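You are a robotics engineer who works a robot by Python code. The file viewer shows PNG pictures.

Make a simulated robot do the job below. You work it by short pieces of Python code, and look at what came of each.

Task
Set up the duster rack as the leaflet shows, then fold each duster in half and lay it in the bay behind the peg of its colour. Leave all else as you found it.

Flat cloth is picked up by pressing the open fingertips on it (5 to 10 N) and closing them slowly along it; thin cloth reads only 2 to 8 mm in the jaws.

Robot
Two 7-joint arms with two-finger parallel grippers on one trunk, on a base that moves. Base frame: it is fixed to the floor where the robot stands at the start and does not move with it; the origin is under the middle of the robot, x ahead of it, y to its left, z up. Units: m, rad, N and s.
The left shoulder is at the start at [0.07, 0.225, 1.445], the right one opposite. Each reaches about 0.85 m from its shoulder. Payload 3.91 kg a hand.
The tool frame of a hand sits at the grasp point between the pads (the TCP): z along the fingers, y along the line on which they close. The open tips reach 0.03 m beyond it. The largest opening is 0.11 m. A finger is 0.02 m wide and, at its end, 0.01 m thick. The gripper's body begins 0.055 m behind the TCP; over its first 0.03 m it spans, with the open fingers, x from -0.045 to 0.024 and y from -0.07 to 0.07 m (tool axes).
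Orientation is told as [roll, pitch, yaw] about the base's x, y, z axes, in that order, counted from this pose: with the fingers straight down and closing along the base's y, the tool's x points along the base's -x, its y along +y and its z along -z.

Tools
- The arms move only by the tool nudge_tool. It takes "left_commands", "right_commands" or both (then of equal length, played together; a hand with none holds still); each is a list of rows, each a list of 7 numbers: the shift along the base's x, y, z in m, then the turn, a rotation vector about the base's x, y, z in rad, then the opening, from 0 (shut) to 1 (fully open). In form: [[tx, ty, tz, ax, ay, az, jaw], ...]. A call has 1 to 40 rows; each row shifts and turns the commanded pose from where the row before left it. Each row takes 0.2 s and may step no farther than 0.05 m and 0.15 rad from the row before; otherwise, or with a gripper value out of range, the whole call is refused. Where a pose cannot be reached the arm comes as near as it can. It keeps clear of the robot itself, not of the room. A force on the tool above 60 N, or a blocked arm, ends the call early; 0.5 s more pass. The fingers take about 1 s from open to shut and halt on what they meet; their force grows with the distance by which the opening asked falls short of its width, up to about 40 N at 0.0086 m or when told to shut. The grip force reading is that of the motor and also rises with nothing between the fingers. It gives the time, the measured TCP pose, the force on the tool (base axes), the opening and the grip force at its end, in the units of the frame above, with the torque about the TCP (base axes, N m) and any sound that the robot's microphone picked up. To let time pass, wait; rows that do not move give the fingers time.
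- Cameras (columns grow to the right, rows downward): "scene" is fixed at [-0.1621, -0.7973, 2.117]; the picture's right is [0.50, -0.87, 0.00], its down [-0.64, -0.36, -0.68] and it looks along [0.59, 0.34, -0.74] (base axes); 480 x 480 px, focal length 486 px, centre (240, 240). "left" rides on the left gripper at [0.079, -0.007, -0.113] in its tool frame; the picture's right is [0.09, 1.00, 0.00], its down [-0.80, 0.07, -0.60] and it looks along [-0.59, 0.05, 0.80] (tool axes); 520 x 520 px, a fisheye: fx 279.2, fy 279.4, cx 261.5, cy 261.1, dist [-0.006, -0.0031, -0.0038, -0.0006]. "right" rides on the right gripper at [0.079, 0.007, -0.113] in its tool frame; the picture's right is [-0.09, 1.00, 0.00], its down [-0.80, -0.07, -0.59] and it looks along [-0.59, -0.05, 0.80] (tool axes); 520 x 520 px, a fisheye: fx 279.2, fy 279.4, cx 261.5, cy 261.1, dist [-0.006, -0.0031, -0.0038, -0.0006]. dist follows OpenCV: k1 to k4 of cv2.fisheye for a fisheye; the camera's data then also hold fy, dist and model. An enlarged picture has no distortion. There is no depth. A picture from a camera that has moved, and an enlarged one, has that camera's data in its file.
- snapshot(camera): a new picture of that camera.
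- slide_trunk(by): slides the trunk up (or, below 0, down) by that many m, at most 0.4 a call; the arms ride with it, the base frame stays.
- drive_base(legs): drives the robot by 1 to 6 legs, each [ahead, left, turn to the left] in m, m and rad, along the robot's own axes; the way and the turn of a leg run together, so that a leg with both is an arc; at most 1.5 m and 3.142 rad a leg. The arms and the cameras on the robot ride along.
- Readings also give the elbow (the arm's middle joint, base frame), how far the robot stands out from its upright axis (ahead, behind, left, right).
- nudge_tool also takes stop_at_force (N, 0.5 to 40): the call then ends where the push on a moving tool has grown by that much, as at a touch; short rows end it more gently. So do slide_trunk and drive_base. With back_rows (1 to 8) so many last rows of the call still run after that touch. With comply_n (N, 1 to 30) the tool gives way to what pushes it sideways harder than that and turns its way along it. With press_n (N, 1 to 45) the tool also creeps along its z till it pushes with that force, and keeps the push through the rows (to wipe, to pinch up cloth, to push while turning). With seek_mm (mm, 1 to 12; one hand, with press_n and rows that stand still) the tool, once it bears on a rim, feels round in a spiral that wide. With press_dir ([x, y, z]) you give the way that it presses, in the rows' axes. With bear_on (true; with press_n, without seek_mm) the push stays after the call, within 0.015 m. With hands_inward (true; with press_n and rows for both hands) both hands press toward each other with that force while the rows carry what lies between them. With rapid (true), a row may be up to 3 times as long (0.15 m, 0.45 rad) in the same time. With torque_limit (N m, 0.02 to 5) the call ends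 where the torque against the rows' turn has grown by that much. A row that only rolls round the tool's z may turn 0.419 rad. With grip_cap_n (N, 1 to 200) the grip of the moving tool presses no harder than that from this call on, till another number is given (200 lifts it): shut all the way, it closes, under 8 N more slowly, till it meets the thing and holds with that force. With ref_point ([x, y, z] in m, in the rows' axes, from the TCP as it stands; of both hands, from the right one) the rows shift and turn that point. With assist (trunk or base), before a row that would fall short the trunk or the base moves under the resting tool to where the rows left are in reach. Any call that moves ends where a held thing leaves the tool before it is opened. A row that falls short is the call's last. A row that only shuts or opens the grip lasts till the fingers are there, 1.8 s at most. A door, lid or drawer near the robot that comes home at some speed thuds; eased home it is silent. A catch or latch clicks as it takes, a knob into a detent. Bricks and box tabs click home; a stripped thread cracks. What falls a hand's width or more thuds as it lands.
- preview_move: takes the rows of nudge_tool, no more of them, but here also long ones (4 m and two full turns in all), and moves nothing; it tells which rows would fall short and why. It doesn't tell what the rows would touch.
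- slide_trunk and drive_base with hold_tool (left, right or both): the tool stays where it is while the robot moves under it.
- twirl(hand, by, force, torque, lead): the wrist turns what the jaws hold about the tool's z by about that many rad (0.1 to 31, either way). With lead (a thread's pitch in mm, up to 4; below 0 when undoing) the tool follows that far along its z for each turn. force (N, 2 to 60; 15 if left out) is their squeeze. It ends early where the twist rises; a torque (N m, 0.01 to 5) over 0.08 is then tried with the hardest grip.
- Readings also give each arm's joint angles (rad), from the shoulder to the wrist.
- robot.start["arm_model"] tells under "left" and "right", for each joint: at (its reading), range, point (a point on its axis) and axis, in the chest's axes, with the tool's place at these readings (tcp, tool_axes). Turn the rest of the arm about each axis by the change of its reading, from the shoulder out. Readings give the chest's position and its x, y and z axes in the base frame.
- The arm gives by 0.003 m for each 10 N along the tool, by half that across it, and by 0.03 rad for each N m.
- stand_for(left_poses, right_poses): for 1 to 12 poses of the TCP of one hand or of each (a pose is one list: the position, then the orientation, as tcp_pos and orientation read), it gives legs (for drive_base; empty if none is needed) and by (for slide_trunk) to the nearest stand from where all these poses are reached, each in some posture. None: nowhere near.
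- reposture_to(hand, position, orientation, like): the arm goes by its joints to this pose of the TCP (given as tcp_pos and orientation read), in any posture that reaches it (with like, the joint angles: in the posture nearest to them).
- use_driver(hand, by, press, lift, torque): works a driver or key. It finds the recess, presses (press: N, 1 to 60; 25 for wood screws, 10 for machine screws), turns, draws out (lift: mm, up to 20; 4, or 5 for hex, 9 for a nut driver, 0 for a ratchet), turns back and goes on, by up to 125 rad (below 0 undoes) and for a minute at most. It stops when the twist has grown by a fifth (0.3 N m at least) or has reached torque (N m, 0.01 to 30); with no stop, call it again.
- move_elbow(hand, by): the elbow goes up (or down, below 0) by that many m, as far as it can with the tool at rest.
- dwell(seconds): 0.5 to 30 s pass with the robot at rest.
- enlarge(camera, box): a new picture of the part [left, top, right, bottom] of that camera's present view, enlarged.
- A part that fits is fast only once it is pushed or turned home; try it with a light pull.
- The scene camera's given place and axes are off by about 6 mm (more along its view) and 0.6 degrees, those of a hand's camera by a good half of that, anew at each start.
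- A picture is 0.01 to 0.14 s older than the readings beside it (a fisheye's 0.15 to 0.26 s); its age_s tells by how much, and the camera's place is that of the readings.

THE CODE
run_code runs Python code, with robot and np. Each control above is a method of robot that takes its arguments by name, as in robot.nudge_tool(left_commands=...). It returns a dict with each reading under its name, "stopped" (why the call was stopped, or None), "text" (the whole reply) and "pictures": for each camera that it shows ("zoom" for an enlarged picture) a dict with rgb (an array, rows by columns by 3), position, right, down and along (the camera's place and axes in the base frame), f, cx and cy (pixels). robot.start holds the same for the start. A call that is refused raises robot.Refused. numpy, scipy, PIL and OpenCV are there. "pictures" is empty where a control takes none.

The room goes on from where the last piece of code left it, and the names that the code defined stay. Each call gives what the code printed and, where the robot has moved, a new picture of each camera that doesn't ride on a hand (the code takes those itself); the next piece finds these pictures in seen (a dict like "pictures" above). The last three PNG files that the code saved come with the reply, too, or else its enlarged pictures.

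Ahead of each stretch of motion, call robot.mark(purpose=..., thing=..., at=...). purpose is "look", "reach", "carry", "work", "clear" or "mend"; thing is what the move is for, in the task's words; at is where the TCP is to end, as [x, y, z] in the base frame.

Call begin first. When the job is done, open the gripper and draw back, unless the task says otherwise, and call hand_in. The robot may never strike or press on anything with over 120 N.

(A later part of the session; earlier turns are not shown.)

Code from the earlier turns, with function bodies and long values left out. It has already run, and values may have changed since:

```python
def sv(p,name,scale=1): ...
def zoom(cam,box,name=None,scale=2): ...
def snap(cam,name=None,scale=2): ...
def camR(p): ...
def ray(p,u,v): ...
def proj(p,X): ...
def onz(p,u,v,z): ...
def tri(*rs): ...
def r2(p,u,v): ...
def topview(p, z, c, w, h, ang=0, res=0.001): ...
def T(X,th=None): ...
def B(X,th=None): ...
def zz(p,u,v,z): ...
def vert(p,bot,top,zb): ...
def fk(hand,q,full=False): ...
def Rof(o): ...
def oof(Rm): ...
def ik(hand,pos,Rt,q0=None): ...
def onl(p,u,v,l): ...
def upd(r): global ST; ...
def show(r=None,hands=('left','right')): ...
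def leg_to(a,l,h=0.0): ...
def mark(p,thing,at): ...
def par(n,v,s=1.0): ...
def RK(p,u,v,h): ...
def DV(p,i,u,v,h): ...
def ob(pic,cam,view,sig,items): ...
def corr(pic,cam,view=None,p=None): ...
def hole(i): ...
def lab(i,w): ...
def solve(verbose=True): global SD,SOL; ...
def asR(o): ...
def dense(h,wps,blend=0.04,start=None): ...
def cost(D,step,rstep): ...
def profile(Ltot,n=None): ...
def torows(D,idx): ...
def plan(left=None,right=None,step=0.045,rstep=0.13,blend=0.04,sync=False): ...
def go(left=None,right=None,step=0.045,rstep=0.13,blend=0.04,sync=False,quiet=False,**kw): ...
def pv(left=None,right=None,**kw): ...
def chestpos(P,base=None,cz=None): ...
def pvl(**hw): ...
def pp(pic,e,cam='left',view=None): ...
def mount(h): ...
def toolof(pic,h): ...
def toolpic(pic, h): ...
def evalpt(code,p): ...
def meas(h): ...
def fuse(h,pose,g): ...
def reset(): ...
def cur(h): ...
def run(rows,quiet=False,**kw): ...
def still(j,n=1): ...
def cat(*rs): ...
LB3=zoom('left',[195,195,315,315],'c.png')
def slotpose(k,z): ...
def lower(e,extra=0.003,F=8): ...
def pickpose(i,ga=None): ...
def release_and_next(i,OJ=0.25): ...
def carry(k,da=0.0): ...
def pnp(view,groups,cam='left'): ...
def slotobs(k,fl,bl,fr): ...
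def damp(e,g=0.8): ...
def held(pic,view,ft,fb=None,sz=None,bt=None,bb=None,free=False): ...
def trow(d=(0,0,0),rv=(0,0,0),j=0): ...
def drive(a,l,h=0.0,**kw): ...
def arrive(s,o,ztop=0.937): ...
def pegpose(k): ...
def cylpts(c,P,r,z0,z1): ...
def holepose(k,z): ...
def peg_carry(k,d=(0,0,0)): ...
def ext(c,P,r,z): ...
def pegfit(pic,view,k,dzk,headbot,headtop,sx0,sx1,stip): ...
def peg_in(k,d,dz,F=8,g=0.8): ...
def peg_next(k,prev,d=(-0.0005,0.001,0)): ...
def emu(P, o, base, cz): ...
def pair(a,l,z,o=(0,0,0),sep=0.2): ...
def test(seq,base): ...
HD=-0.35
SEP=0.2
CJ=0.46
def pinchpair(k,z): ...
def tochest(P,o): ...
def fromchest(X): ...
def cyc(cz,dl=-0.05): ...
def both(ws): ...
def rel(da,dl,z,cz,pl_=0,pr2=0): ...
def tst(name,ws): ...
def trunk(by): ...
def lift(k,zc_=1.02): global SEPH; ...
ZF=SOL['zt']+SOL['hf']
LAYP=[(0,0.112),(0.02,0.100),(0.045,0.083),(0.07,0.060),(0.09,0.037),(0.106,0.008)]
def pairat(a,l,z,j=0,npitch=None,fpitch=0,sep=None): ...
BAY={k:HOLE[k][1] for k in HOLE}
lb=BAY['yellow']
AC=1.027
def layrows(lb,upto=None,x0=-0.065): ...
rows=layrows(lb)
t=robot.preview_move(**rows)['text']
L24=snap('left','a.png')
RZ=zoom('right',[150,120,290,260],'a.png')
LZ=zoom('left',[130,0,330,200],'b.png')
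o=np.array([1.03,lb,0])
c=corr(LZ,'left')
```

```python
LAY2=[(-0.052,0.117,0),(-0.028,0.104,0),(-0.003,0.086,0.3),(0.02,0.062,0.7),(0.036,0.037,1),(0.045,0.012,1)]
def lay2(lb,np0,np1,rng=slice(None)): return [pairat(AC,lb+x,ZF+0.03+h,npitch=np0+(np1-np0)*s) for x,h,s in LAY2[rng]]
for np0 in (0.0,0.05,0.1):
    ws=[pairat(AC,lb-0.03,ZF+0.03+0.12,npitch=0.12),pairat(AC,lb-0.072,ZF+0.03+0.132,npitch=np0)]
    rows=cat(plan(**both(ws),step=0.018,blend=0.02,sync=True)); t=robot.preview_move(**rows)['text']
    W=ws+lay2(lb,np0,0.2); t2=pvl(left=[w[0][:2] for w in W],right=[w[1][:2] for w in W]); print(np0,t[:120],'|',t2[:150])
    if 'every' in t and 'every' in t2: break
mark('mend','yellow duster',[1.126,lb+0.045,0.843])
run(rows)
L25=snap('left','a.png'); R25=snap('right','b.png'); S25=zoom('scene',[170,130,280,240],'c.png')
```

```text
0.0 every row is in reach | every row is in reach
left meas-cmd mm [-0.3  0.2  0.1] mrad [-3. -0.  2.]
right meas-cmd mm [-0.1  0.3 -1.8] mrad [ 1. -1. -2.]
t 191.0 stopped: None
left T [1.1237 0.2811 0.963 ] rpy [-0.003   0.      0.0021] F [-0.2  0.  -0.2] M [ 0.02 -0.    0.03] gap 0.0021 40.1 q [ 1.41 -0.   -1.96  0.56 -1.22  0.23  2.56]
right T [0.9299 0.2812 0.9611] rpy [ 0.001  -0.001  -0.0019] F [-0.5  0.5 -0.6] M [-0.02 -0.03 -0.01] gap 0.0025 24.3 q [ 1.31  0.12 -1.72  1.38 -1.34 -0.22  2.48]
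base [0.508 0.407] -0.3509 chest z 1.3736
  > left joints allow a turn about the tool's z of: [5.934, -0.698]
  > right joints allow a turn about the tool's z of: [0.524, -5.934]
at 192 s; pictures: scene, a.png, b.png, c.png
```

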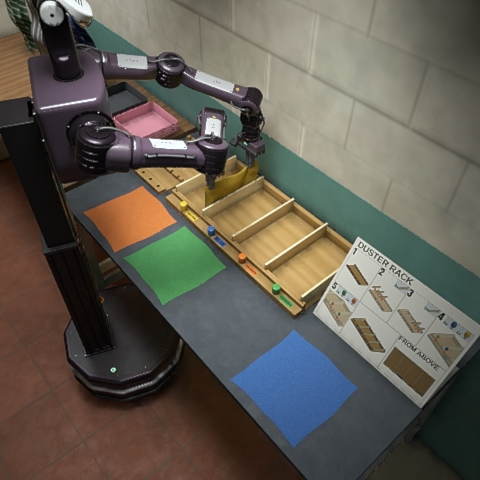

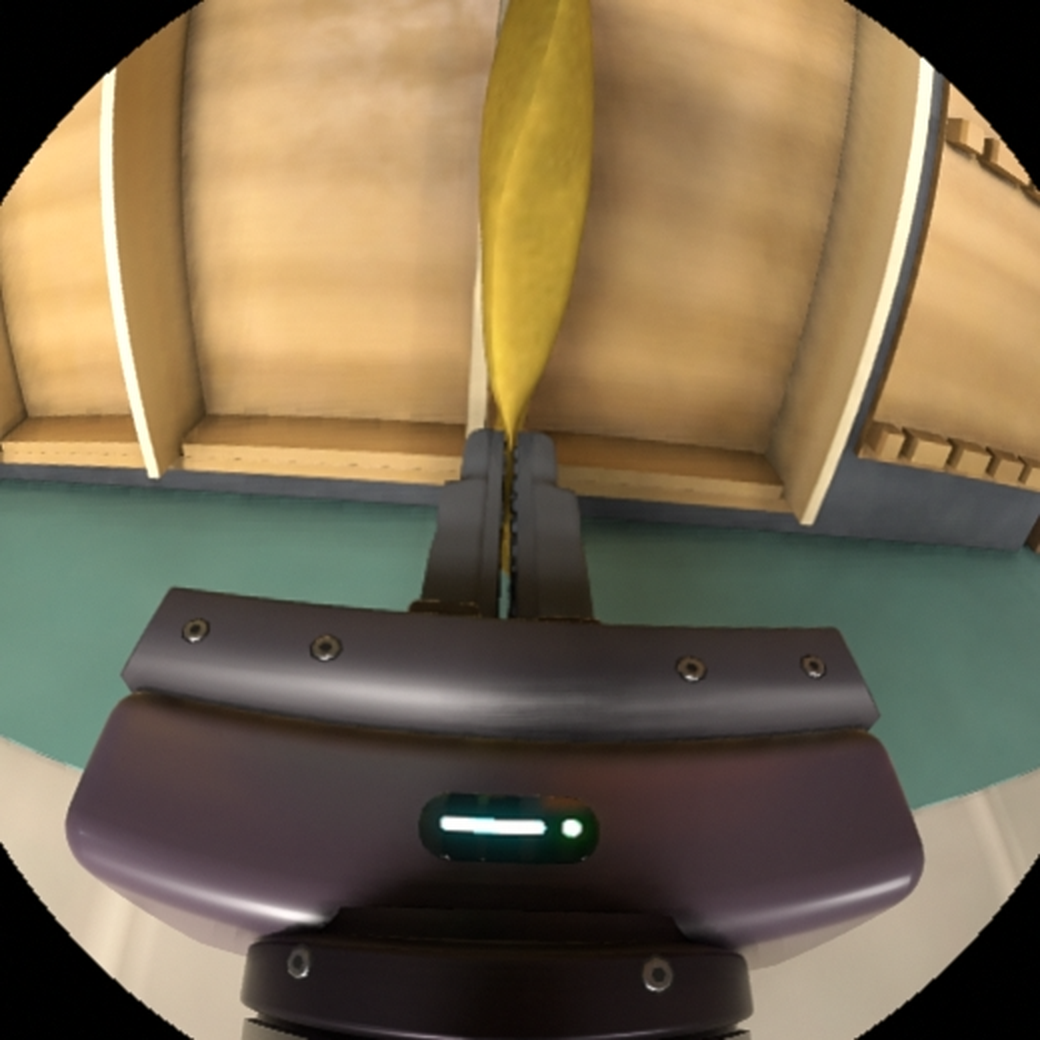

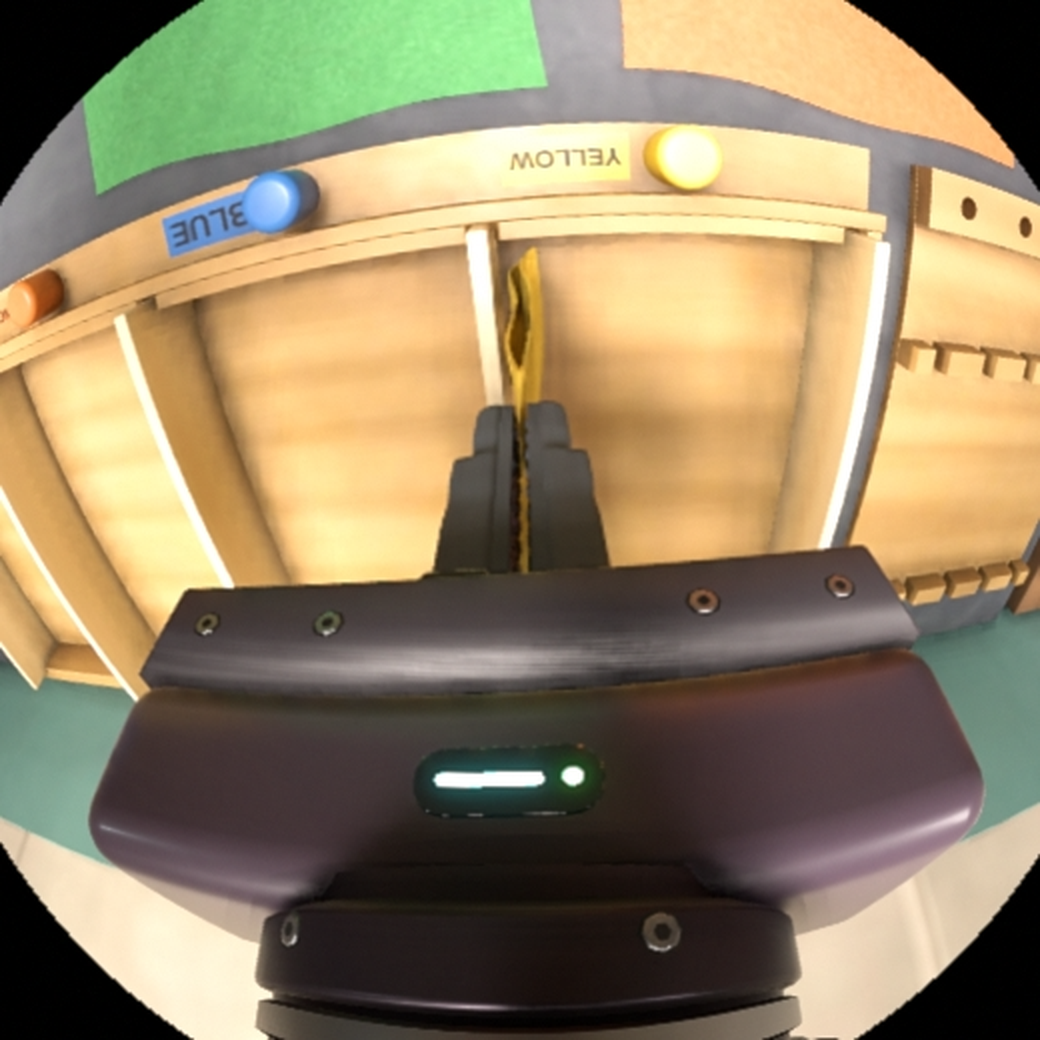

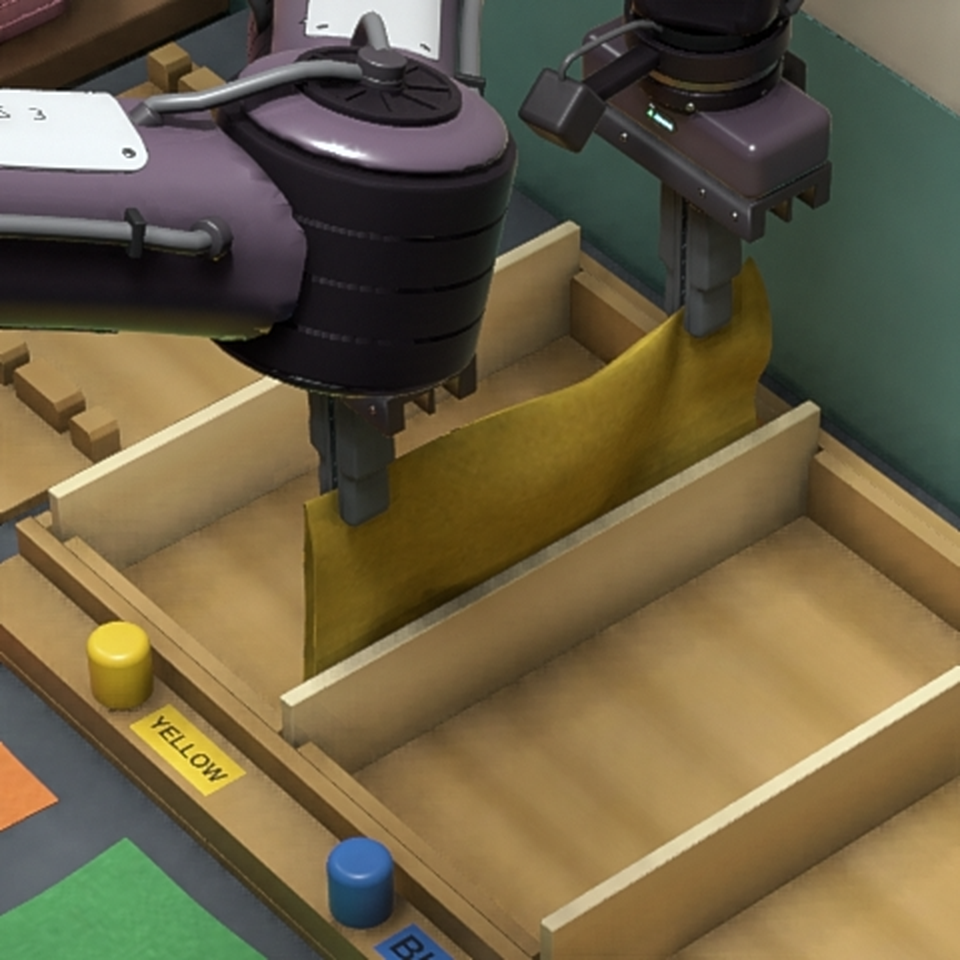

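```python
NP=0.0; SEPH=0.1975
rows=plan(**both(lay2(lb,0,0)),step=0.012,blend=0.008,sync=True); t=robot.preview_move(**rows)['text']; print(len(rows['left_commands']),t); assert 'every row' in t
mark('carry','yellow duster',[1.126,lb+0.045,0.843])
run(rows)
L26=snap('left','a.png'); R26=snap('right','b.png'); S26=zoom('scene',[170,130,280,240],'c.png')
```

```text
17 right hand would fall short: row 16 (row 16: the arm would meet the robot's body; short by 0.008 m and 0.0 rad; the last pose is in reach with the trunk moved by -0.05 m; with assist the robot looks for a place from which the rows are in reach)
Traceback (most recent call last):
  File "code92", line 3, in <module>
    rows=plan(**both(lay2(lb,0,0)),step=0.012,blend=0.008,sync=True); t=robot.preview_move(**rows)['text']; print(len(rows['left_commands']),t); assert 'every row' in t
                                                                                                                                                        ^^^^^^^^^^^^^^^^
AssertionError
at 192 s; pictures: scene
```

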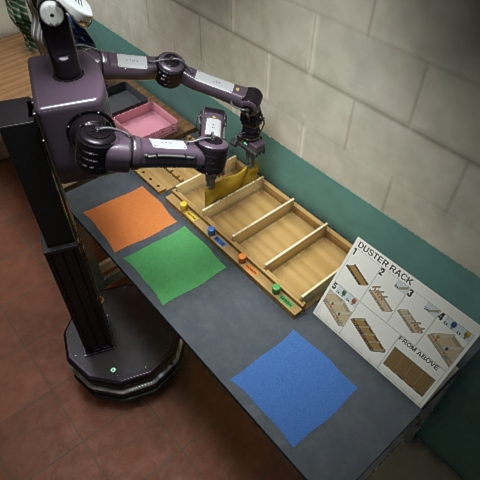

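```python
for np1 in (0.08,0.12,0.16,0.2):
    rows=plan(**both(lay2(lb,0,np1)),step=0.012,blend=0.008,sync=True); t=robot.preview_move(**rows)['text']; print(np1,len(rows['left_commands']),t[:100])
    if 'every row' in t: break
assert 'every row' in t
mark('carry','yellow duster',[1.126,lb+0.045,0.843])
run(rows)
L26=snap('left','a.png'); R26=snap('right','b.png'); S26=zoom('scene',[170,130,280,240],'c.png')
```

```text
0.08 17 every row is in reach
left meas-cmd mm [-0.1  1.  -0.9] mrad [-3. -1. -1.]
right meas-cmd mm [ 2.6 -0.7  0.6] mrad [-1. -0.  3.]
t 196.8 stopped: None
left T [1.1256 0.3989 0.842 ] rpy [-0.003  -0.001  -0.0009] F [ 1.  -0.9  1.1] M [-0.02  0.   -0.01] gap 0.0021 40.0 q [ 1.21  0.22 -2.    0.62 -0.97  0.18  2.46]
right T [0.9293 0.3972 0.8435] rpy [-0.001  -0.08    0.0031] F [0.6 0.6 2.2] M [-0.02 -0.02  0.03] gap 0.0025 24.0 q [ 1.08 -0.29 -1.94  0.9  -1.05 -0.3   2.42]
base [0.508 0.407] -0.3509 chest z 1.3754
  > left joints allow a turn about the tool's z of: [5.76, -2.618]
  > right joints allow a turn about the tool's z of: [1.222, -0.524]
at 198 s; pictures: scene, a.png, b.png, c.png
```

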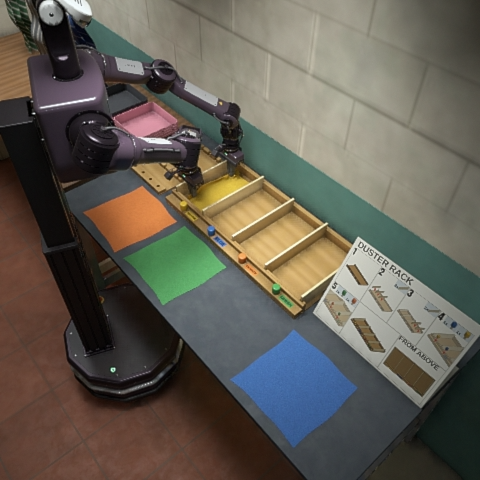

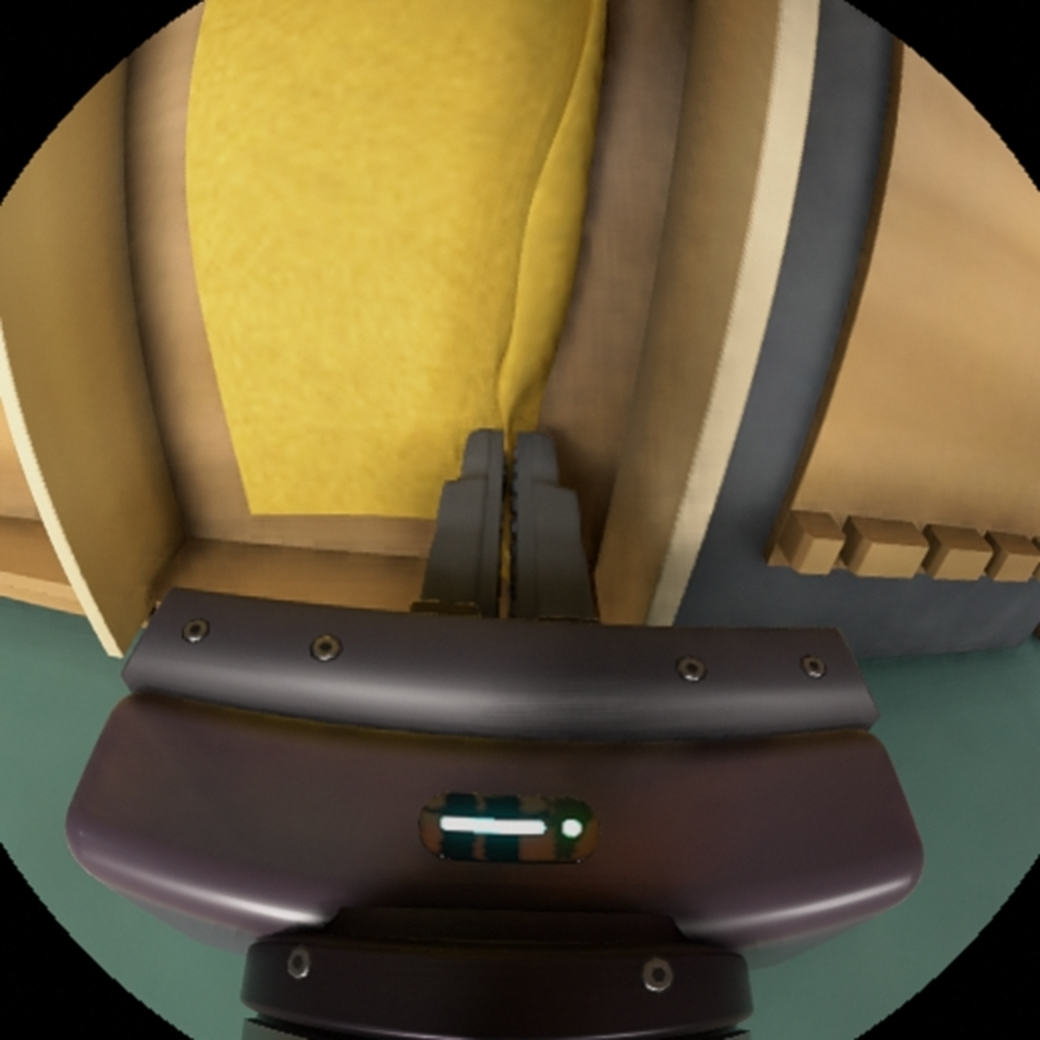

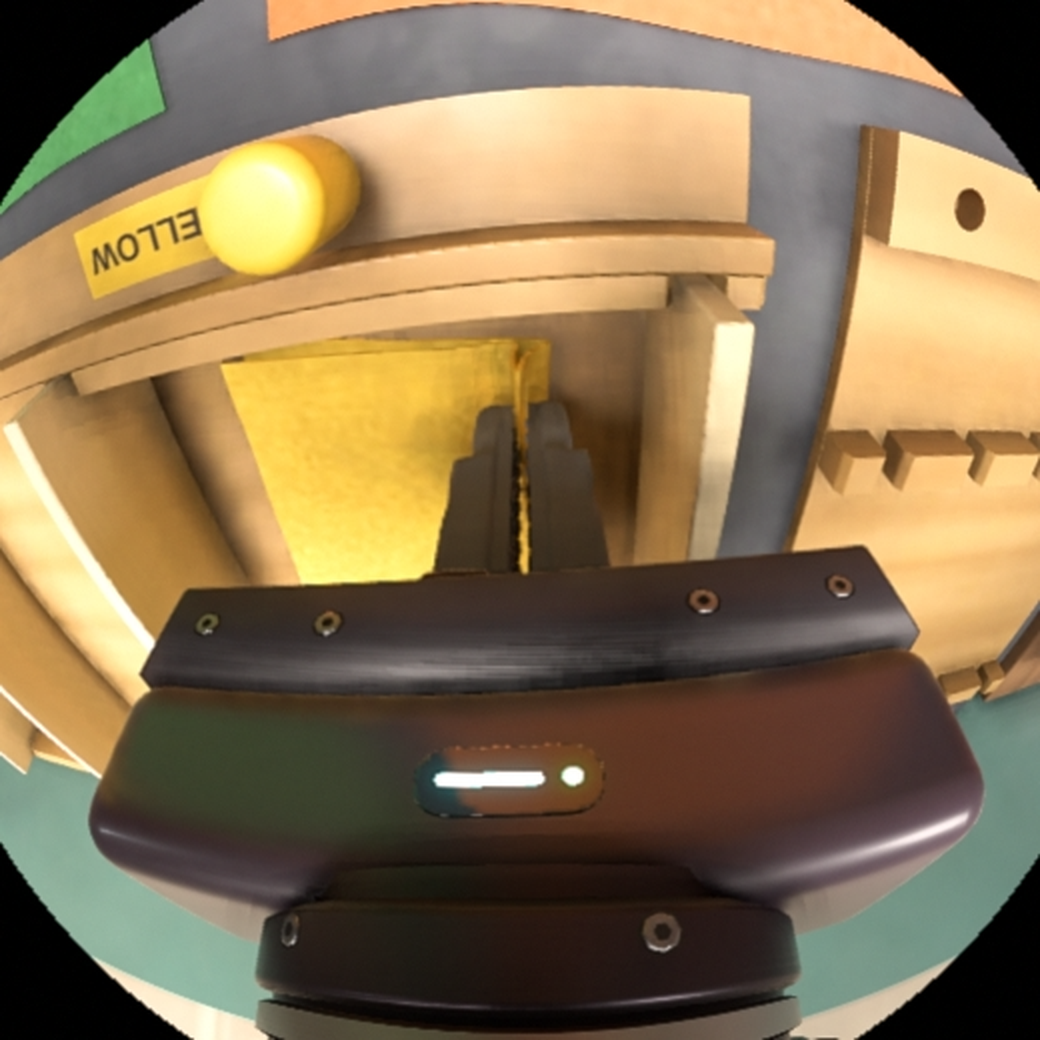

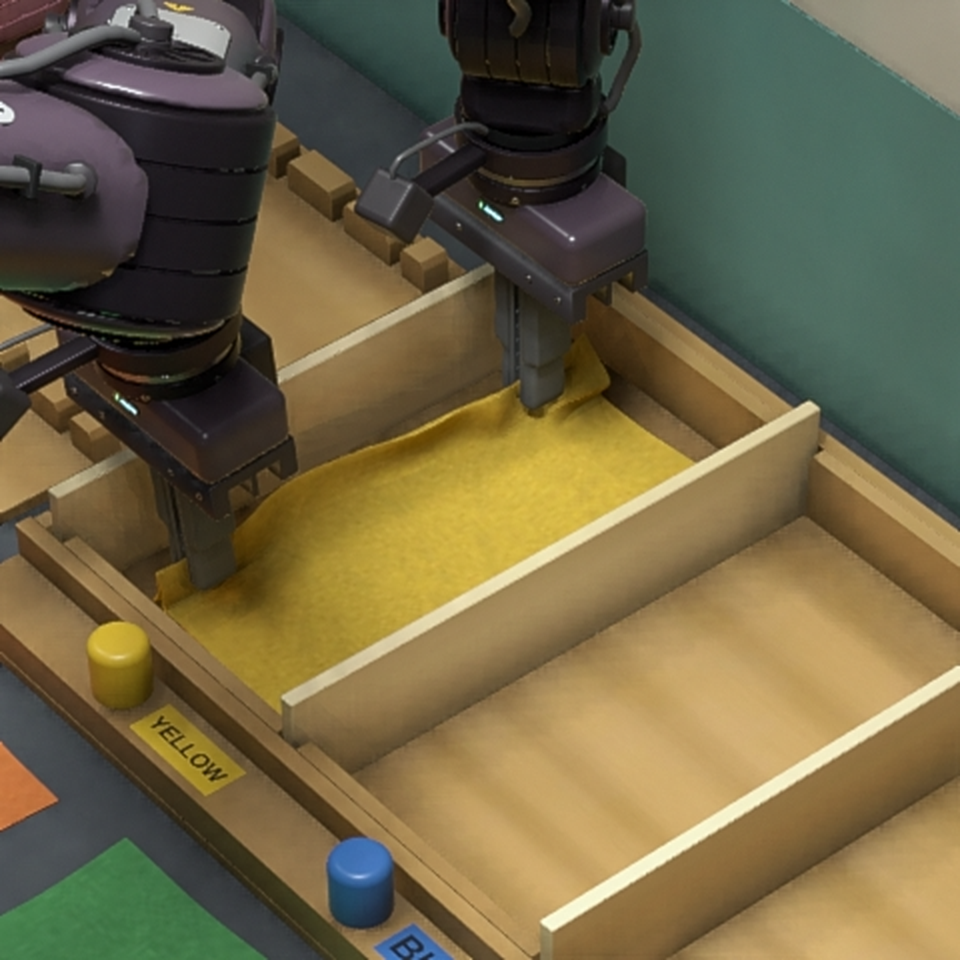

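```python
o=np.array([1.03,lb,0]); cl=corr(L26,'left'); cr=corr(R26,'right')
print('edges',[(T(onz(cl,u/2,v/2,ZF+0.003))-o)[:2].round(3) for u,v in ((252,514),(215,340),(186,170),(205,0))],(T(onz(cr,221/2,364/2,ZF+0.003))-o)[:2].round(3))
print('belly',[(T(onz(cl,u/2,v/2,ZF+0.006))-o)[:2].round(3) for u,v in ((543,400),(580,250),(607,40))],(T(onz(cr,550/2,345/2,ZF+0.005))-o)[:2].round(3))
print('left divider foot',[(T(onz(cl,u/2,v/2,ZF))-o)[:2].round(3) for u,v in ((615,480),(670,200))])
ct=corr(toolpic(LB3,'left'),'left')
for uv in ((272,390),(198,400),(150,640),(80,895),(20,935),(770,425),(848,447),(875,650),(945,975)):
    oo,d=r2(ct,*uv); oo=T(oo); d=T(d); X=oo+d*(0.006-oo[0])/d[0]; print(uv,X.round(4),'thick',round(abs(X[1])-0.00365,4))
LZ=zoom('left',[200,0,400,200],'b.png'); RZ=zoom('right',[190,140,330,280],'a.png')
```

```text
edges [array([ 0.131, -0.048]), array([ 0.065, -0.051]), array([ 0.009, -0.057]), array([-0.047, -0.054])] [-0.131 -0.047]
belly [array([0.079, 0.053]), array([0.034, 0.058]), array([-0.026,  0.059])] [-0.124  0.054]
left divider foot [array([0.108, 0.081]), array([0.017, 0.082])]
(272, 390) [ 0.006  -0.0154  0.0089] thick 0.0117
(198, 400) [ 0.006  -0.0197  0.0071] thick 0.016
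(150, 640) [ 0.006  -0.0192 -0.0168] thick 0.0155
(80, 895) [ 0.006  -0.0196 -0.036 ] thick 0.016
(20, 935) [ 0.006  -0.0218 -0.0388] thick 0.0182
(770, 425) [0.006  0.0156 0.009 ] thick 0.0119
(848, 447) [0.006  0.0203 0.0071] thick 0.0167
(875, 650) [ 0.006   0.0198 -0.0134] thick 0.0161
(945, 975) [ 0.006   0.0204 -0.0378] thick 0.0168
at 198 s; pictures: b.png, a.png
```

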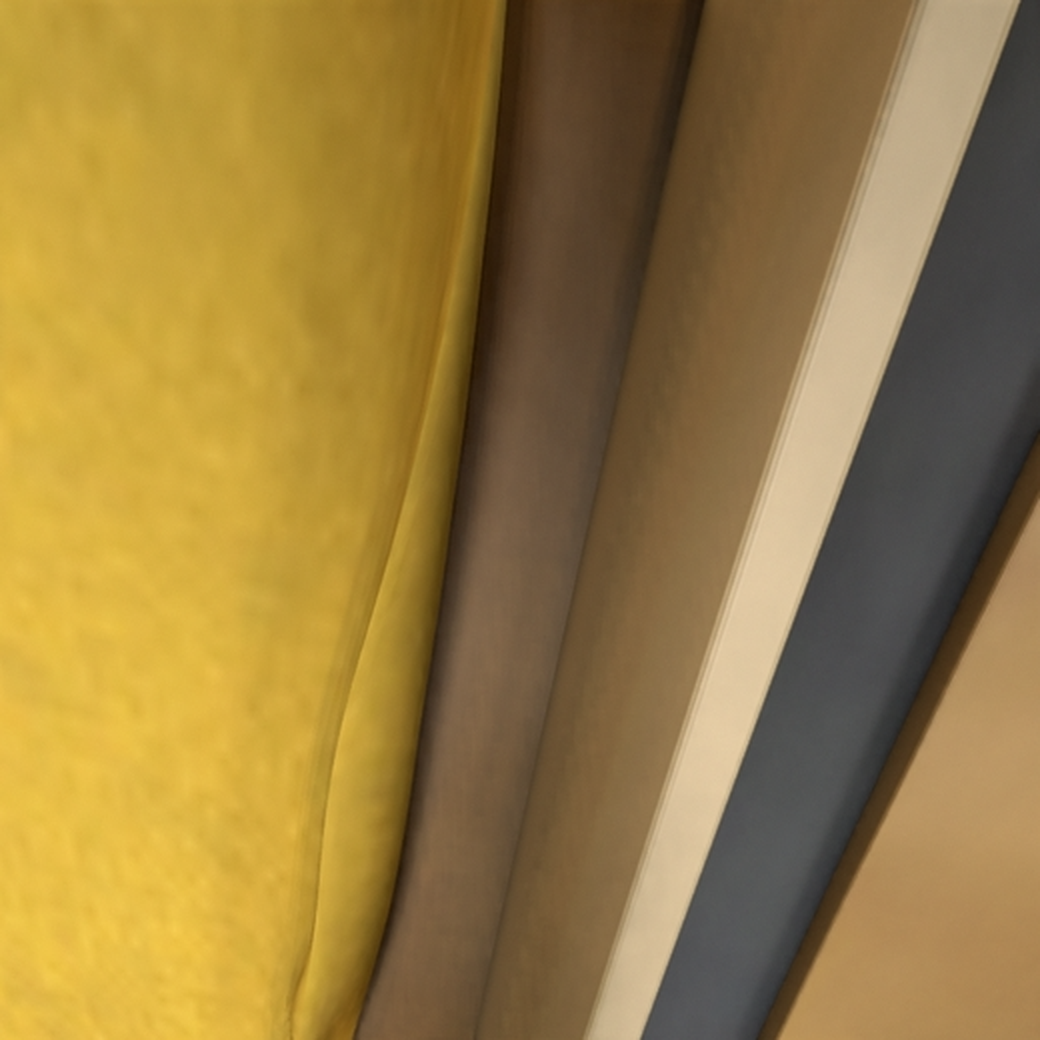

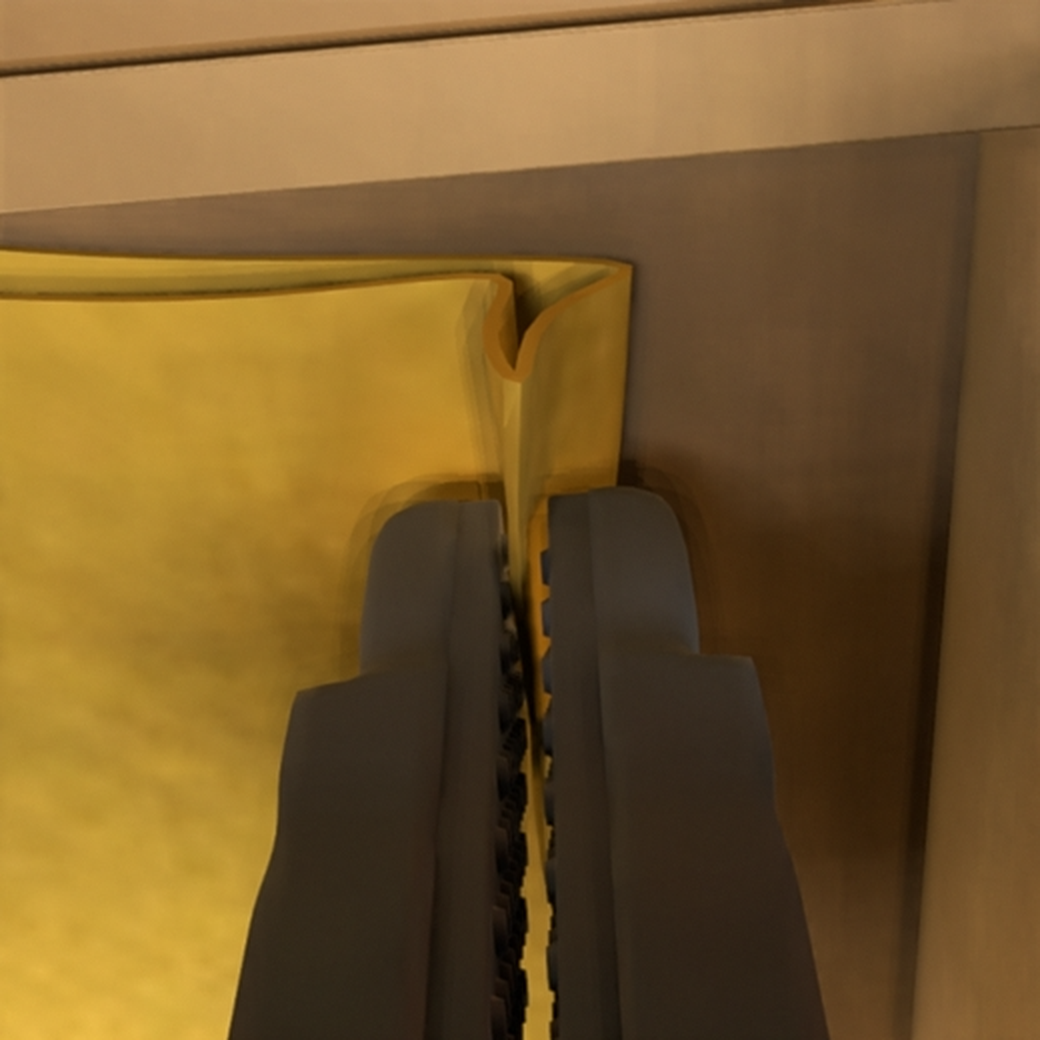

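```python
RJ=0.125
for np1 in (0.08,0.12,0.16,0.2):
    w1=[pairat(AC,lb+0.054,ZF+0.03+0.025,npitch=np1)]
    w2=[pairat(AC,lb+0.054,ZF+0.03+0.06,npitch=np1),pairat(AC-0.01,lb+0.05,0.925,npitch=np1)]
    t=pvl(left=[w[0][:2] for w in w1+w2],right=[w[1][:2] for w in w1+w2]); print(np1,t[:120])
    if 'every' in t: break
assert 'every' in t
rows=plan(**both(w1),step=0.008,sync=True)
run(rows,quiet=True)
mark('clear','yellow duster',[1.116,lb+0.05,0.925])
run({'left_commands':still(RJ,2),'right_commands':still(RJ,2)})
L27=snap('left','a.png'); R27=snap('right','b.png'); S27=zoom('scene',[170,130,280,240],'c.png')
```

```text
0.08 every row is in reach
left meas-cmd mm [-0.1  1.  -0. ] mrad [-4.  2.  0.]
right meas-cmd mm [-0.5 -0.3  1.2] mrad [-0.  1.  2.]
t 199.9 stopped: None
left T [1.1256 0.4077 0.8558] rpy [-0.005   0.002   0.0001] F [-1.1 -0.6  0. ] M [-0.01 -0.   -0.02] gap 0.0145 0.1 q [ 1.24  0.29 -1.98  0.73 -0.99  0.14  2.47]
right T [0.9261 0.4068 0.857 ] rpy [ 0.     -0.08    0.0031] F [0.7 0.6 0. ] M [0.01 0.   0.02] gap 0.0133 0.0 q [ 1.1  -0.3  -1.92  0.92 -1.09 -0.31  2.44]
base [0.508 0.407] -0.3509 chest z 1.3754
  > left joints allow a turn about the tool's z of: [5.934, -2.618]
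  > right joints allow a turn about the tool's z of: [1.047, -0.524]
at 200 s; pictures: scene, a.png, b.png, c.png
```

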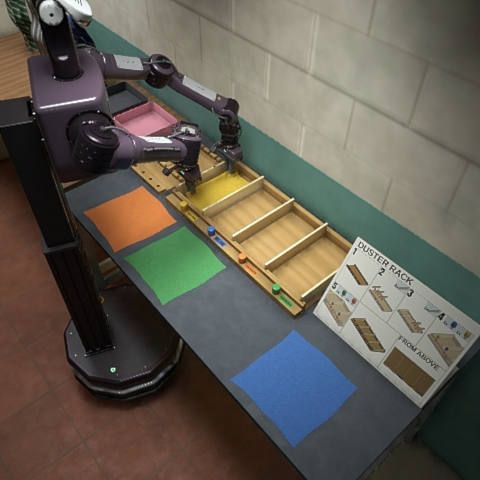

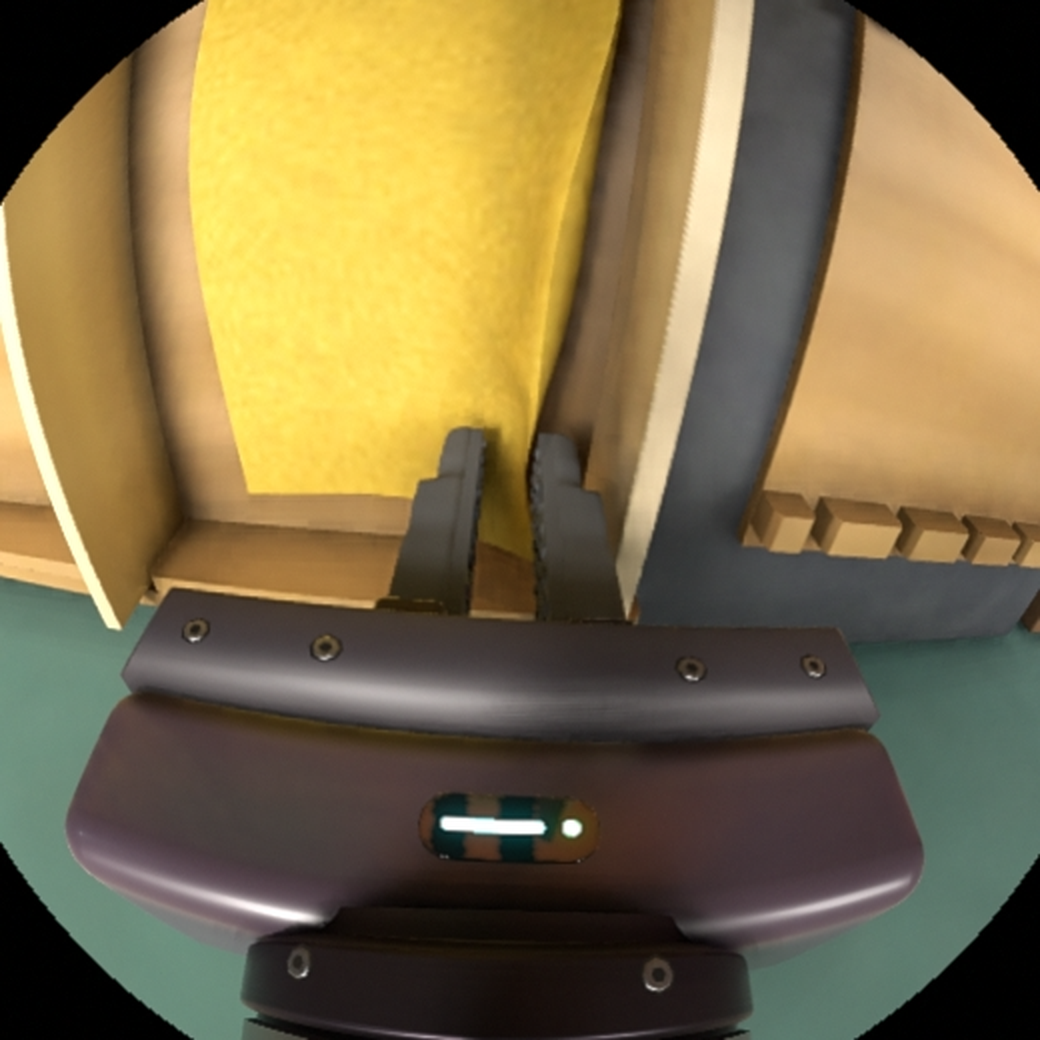

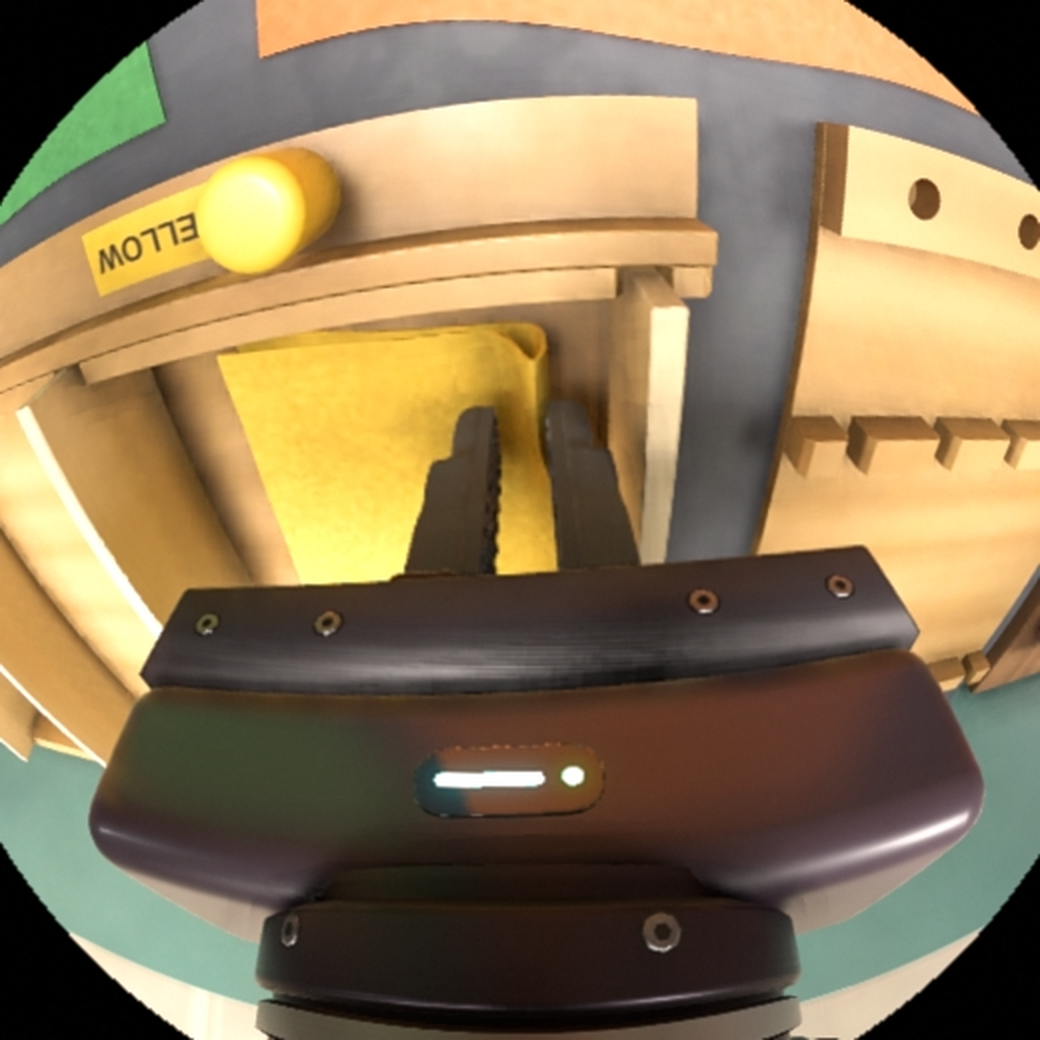

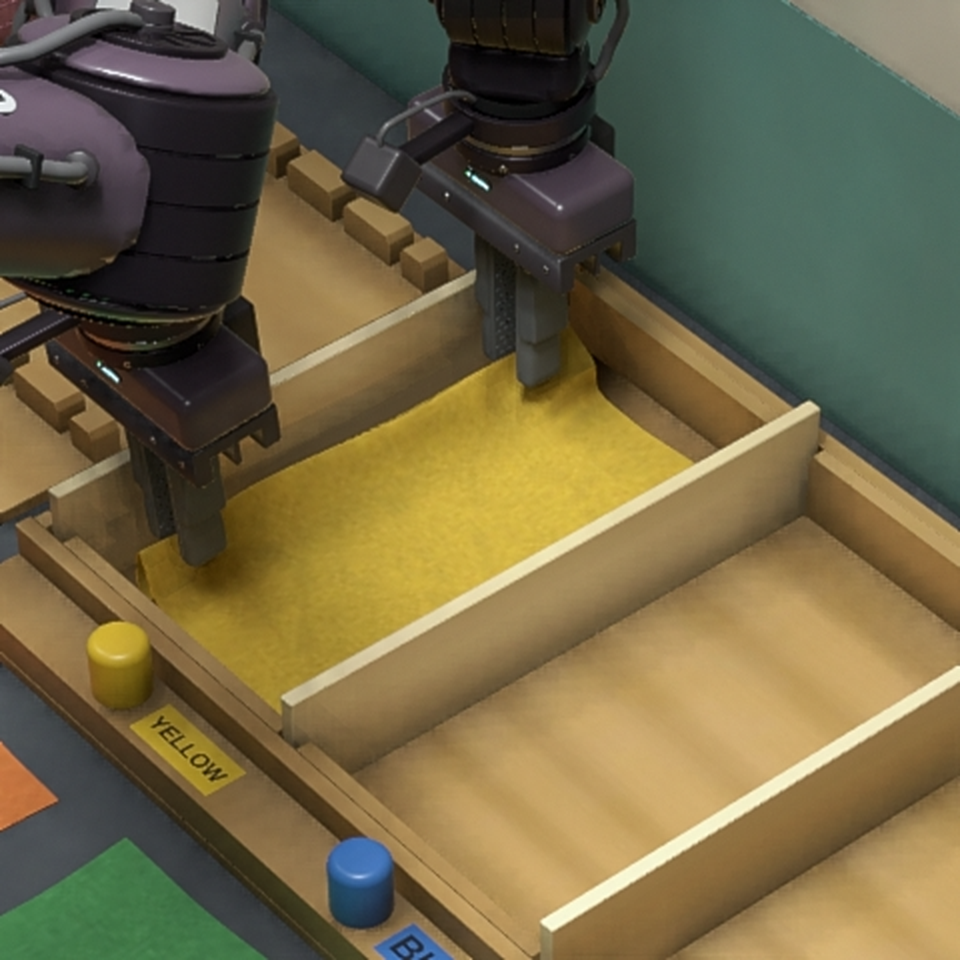

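```python
ws=[pairat(AC,lb+0.054,ZF+0.03+0.066,j=RJ,npitch=0.08),pairat(AC-0.015,lb+0.0,0.935,j=CJ,npitch=0.0,sep=SEP)]
rows=plan(**both(ws),step=0.025,blend=0.006,sync=True); t=robot.preview_move(**rows)['text']; print(t); assert 'every row' in t
run(rows)
L28=snap('left','a.png'); R28=snap('right','b.png'); S28=zoom('scene',[170,130,280,240],'c.png')
```

```text
every row is in reach
left meas-cmd mm [-0.8  1.8  1.5] mrad [2. 2. 0.]
right meas-cmd mm [-0.7 -0.8 -0.9] mrad [-2.  1. -1.]
t 201.8 stopped: None
left T [1.1112 0.3547 0.9365] rpy [0.002  0.002  0.0001] F [ 0.2 -0.2  0.4] M [-0.01  0.01  0.01] gap 0.0505 0.0 q [ 1.39  0.3  -1.91  0.94 -1.15  0.08  2.61]
right T [0.9113 0.3521 0.9341] rpy [-0.002   0.001  -0.0009] F [0.1 1.  0.4] M [-0.01 -0.03  0.01] gap 0.05 0.1 q [ 1.25 -0.07 -1.78  1.27 -1.3  -0.26  2.57]
base [0.508 0.407] -0.3509 chest z 1.3757
  > left joints allow a turn about the tool's z of: [5.934, -0.524]
  > right joints allow a turn about the tool's z of: [0.524, -3.491]
at 202 s; pictures: scene, a.png, b.png, c.png
```

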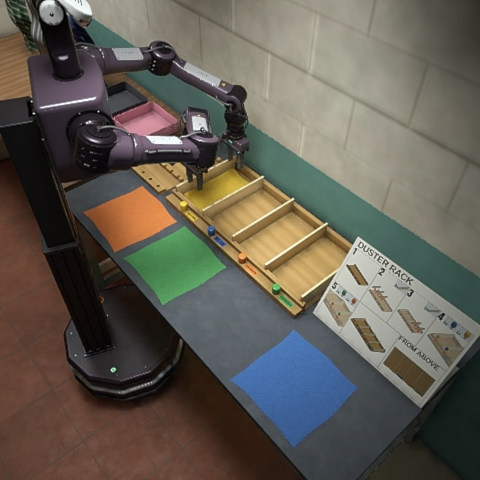

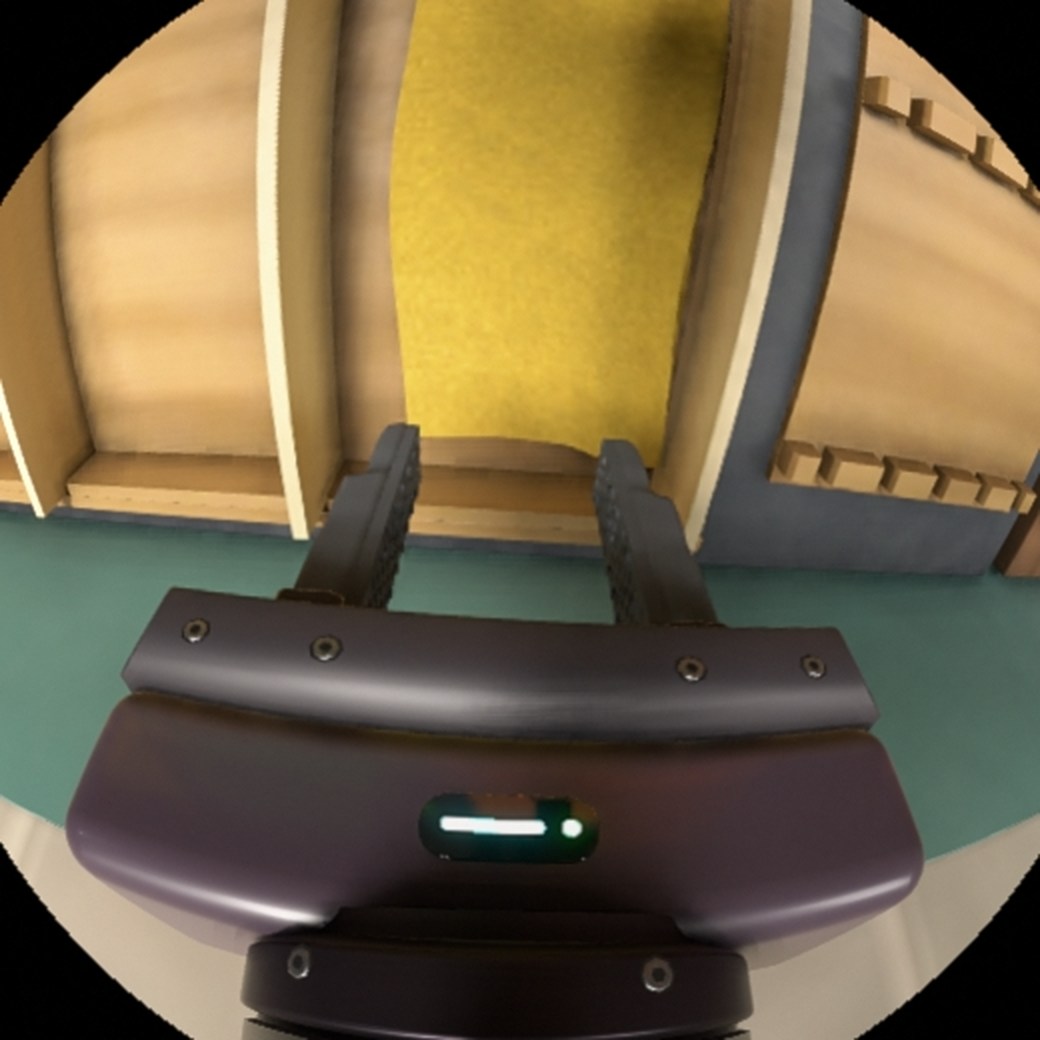

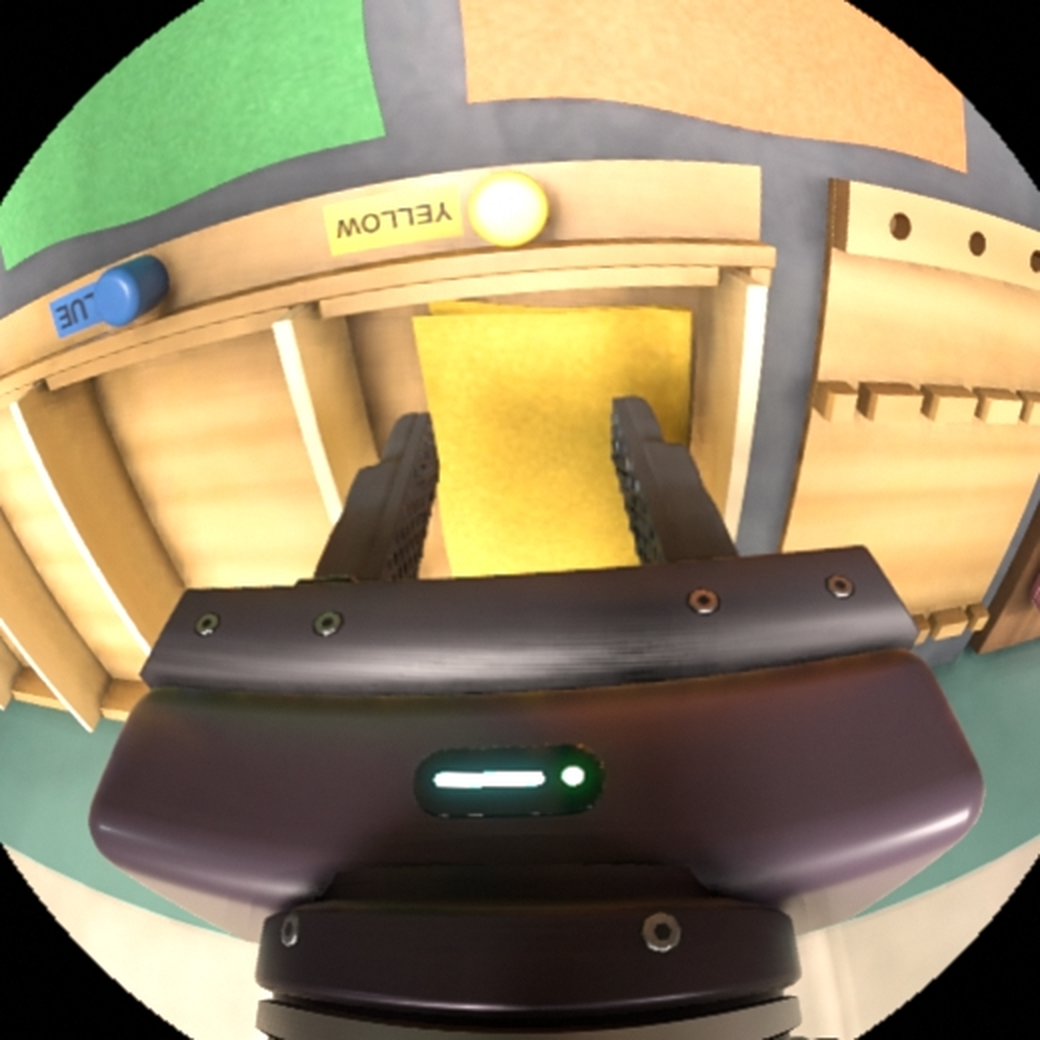

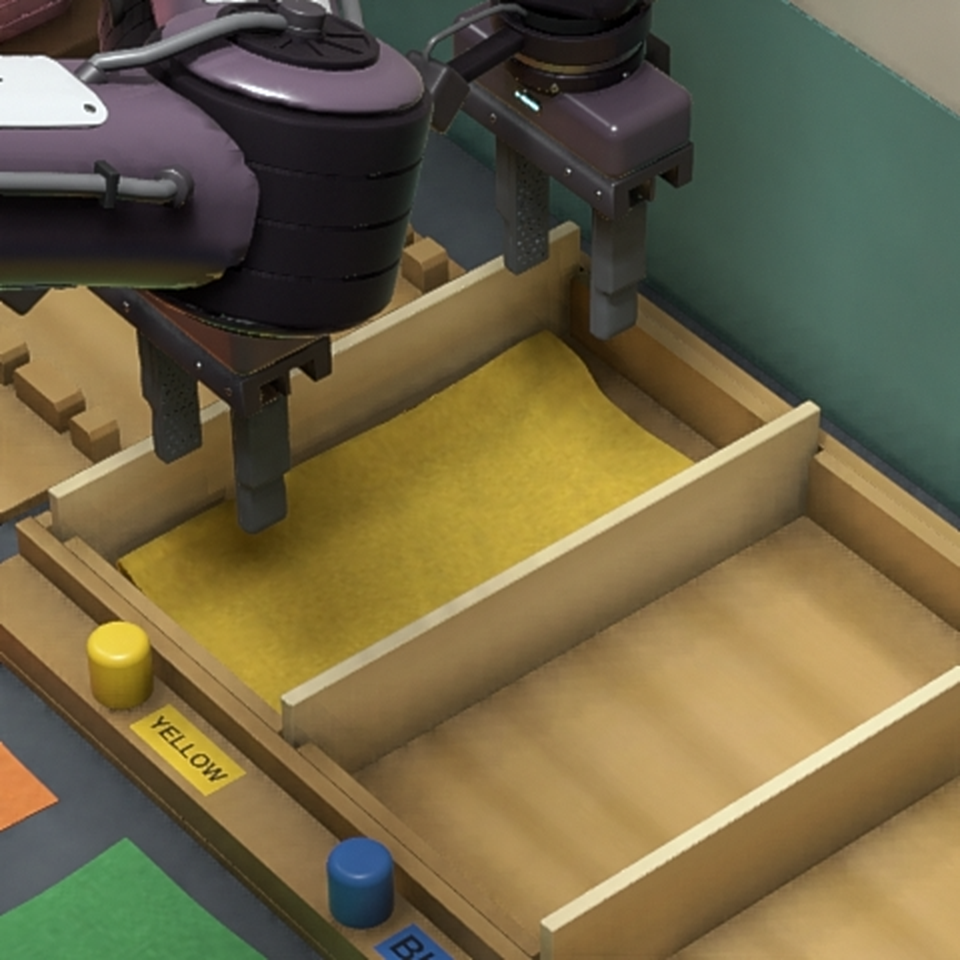

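```python
LAY3=[(-0.072,0.126),(-0.056,0.111),(-0.034,0.098),(-0.008,0.080),(0.015,0.060),(0.034,0.038),(0.047,0.022)]
def cyc(cz,dlp,dl0,ba=0.504,h=HD,dap=0.503):
    base=(ba,0,h); SEPx=0.2
    P=lambda a,l,z:pairat(a,l,z,npitch=0,sep=SEPx)
    ws=[P(ba+dap,dlp,0.822),P(ba+dap,dlp,0.90),P(1.027,dl0+0.017,1.024),P(1.027,dl0+0.017,0.975)]+[P(1.027,dl0+0.072+x,ZF+0.03+hh) for x,hh in LAY3]+[P(1.027,dl0+0.119,0.90),P(ba+dap,dlp,0.935)]
    t=pvl(left=[emu(w[0][0],w[0][1],base,cz) for w in ws],right=[emu(w[1][0],w[1][1],base,cz) for w in ws]); print(cz,dlp,dl0,[x[:130] for x in t.split('\n')])
for cz in (1.3757,1.35,1.33):
    for dl0 in (-0.135,-0.15,-0.165): cyc(cz,-0.06,dl0)
```

```text
1.3757 -0.06 -0.135 ['every row is in reach']
1.3757 -0.06 -0.15 ['every row is in reach']
1.3757 -0.06 -0.165 ['every row is in reach']
1.35 -0.06 -0.135 ['every row is in reach']
1.35 -0.06 -0.15 ['every row is in reach']
1.35 -0.06 -0.165 ['every row is in reach']
1.33 -0.06 -0.135 ['every row is in reach']
1.33 -0.06 -0.15 ['every row is in reach']
1.33 -0.06 -0.165 ['every row is in reach']
at 202 s; pictures: scene
```

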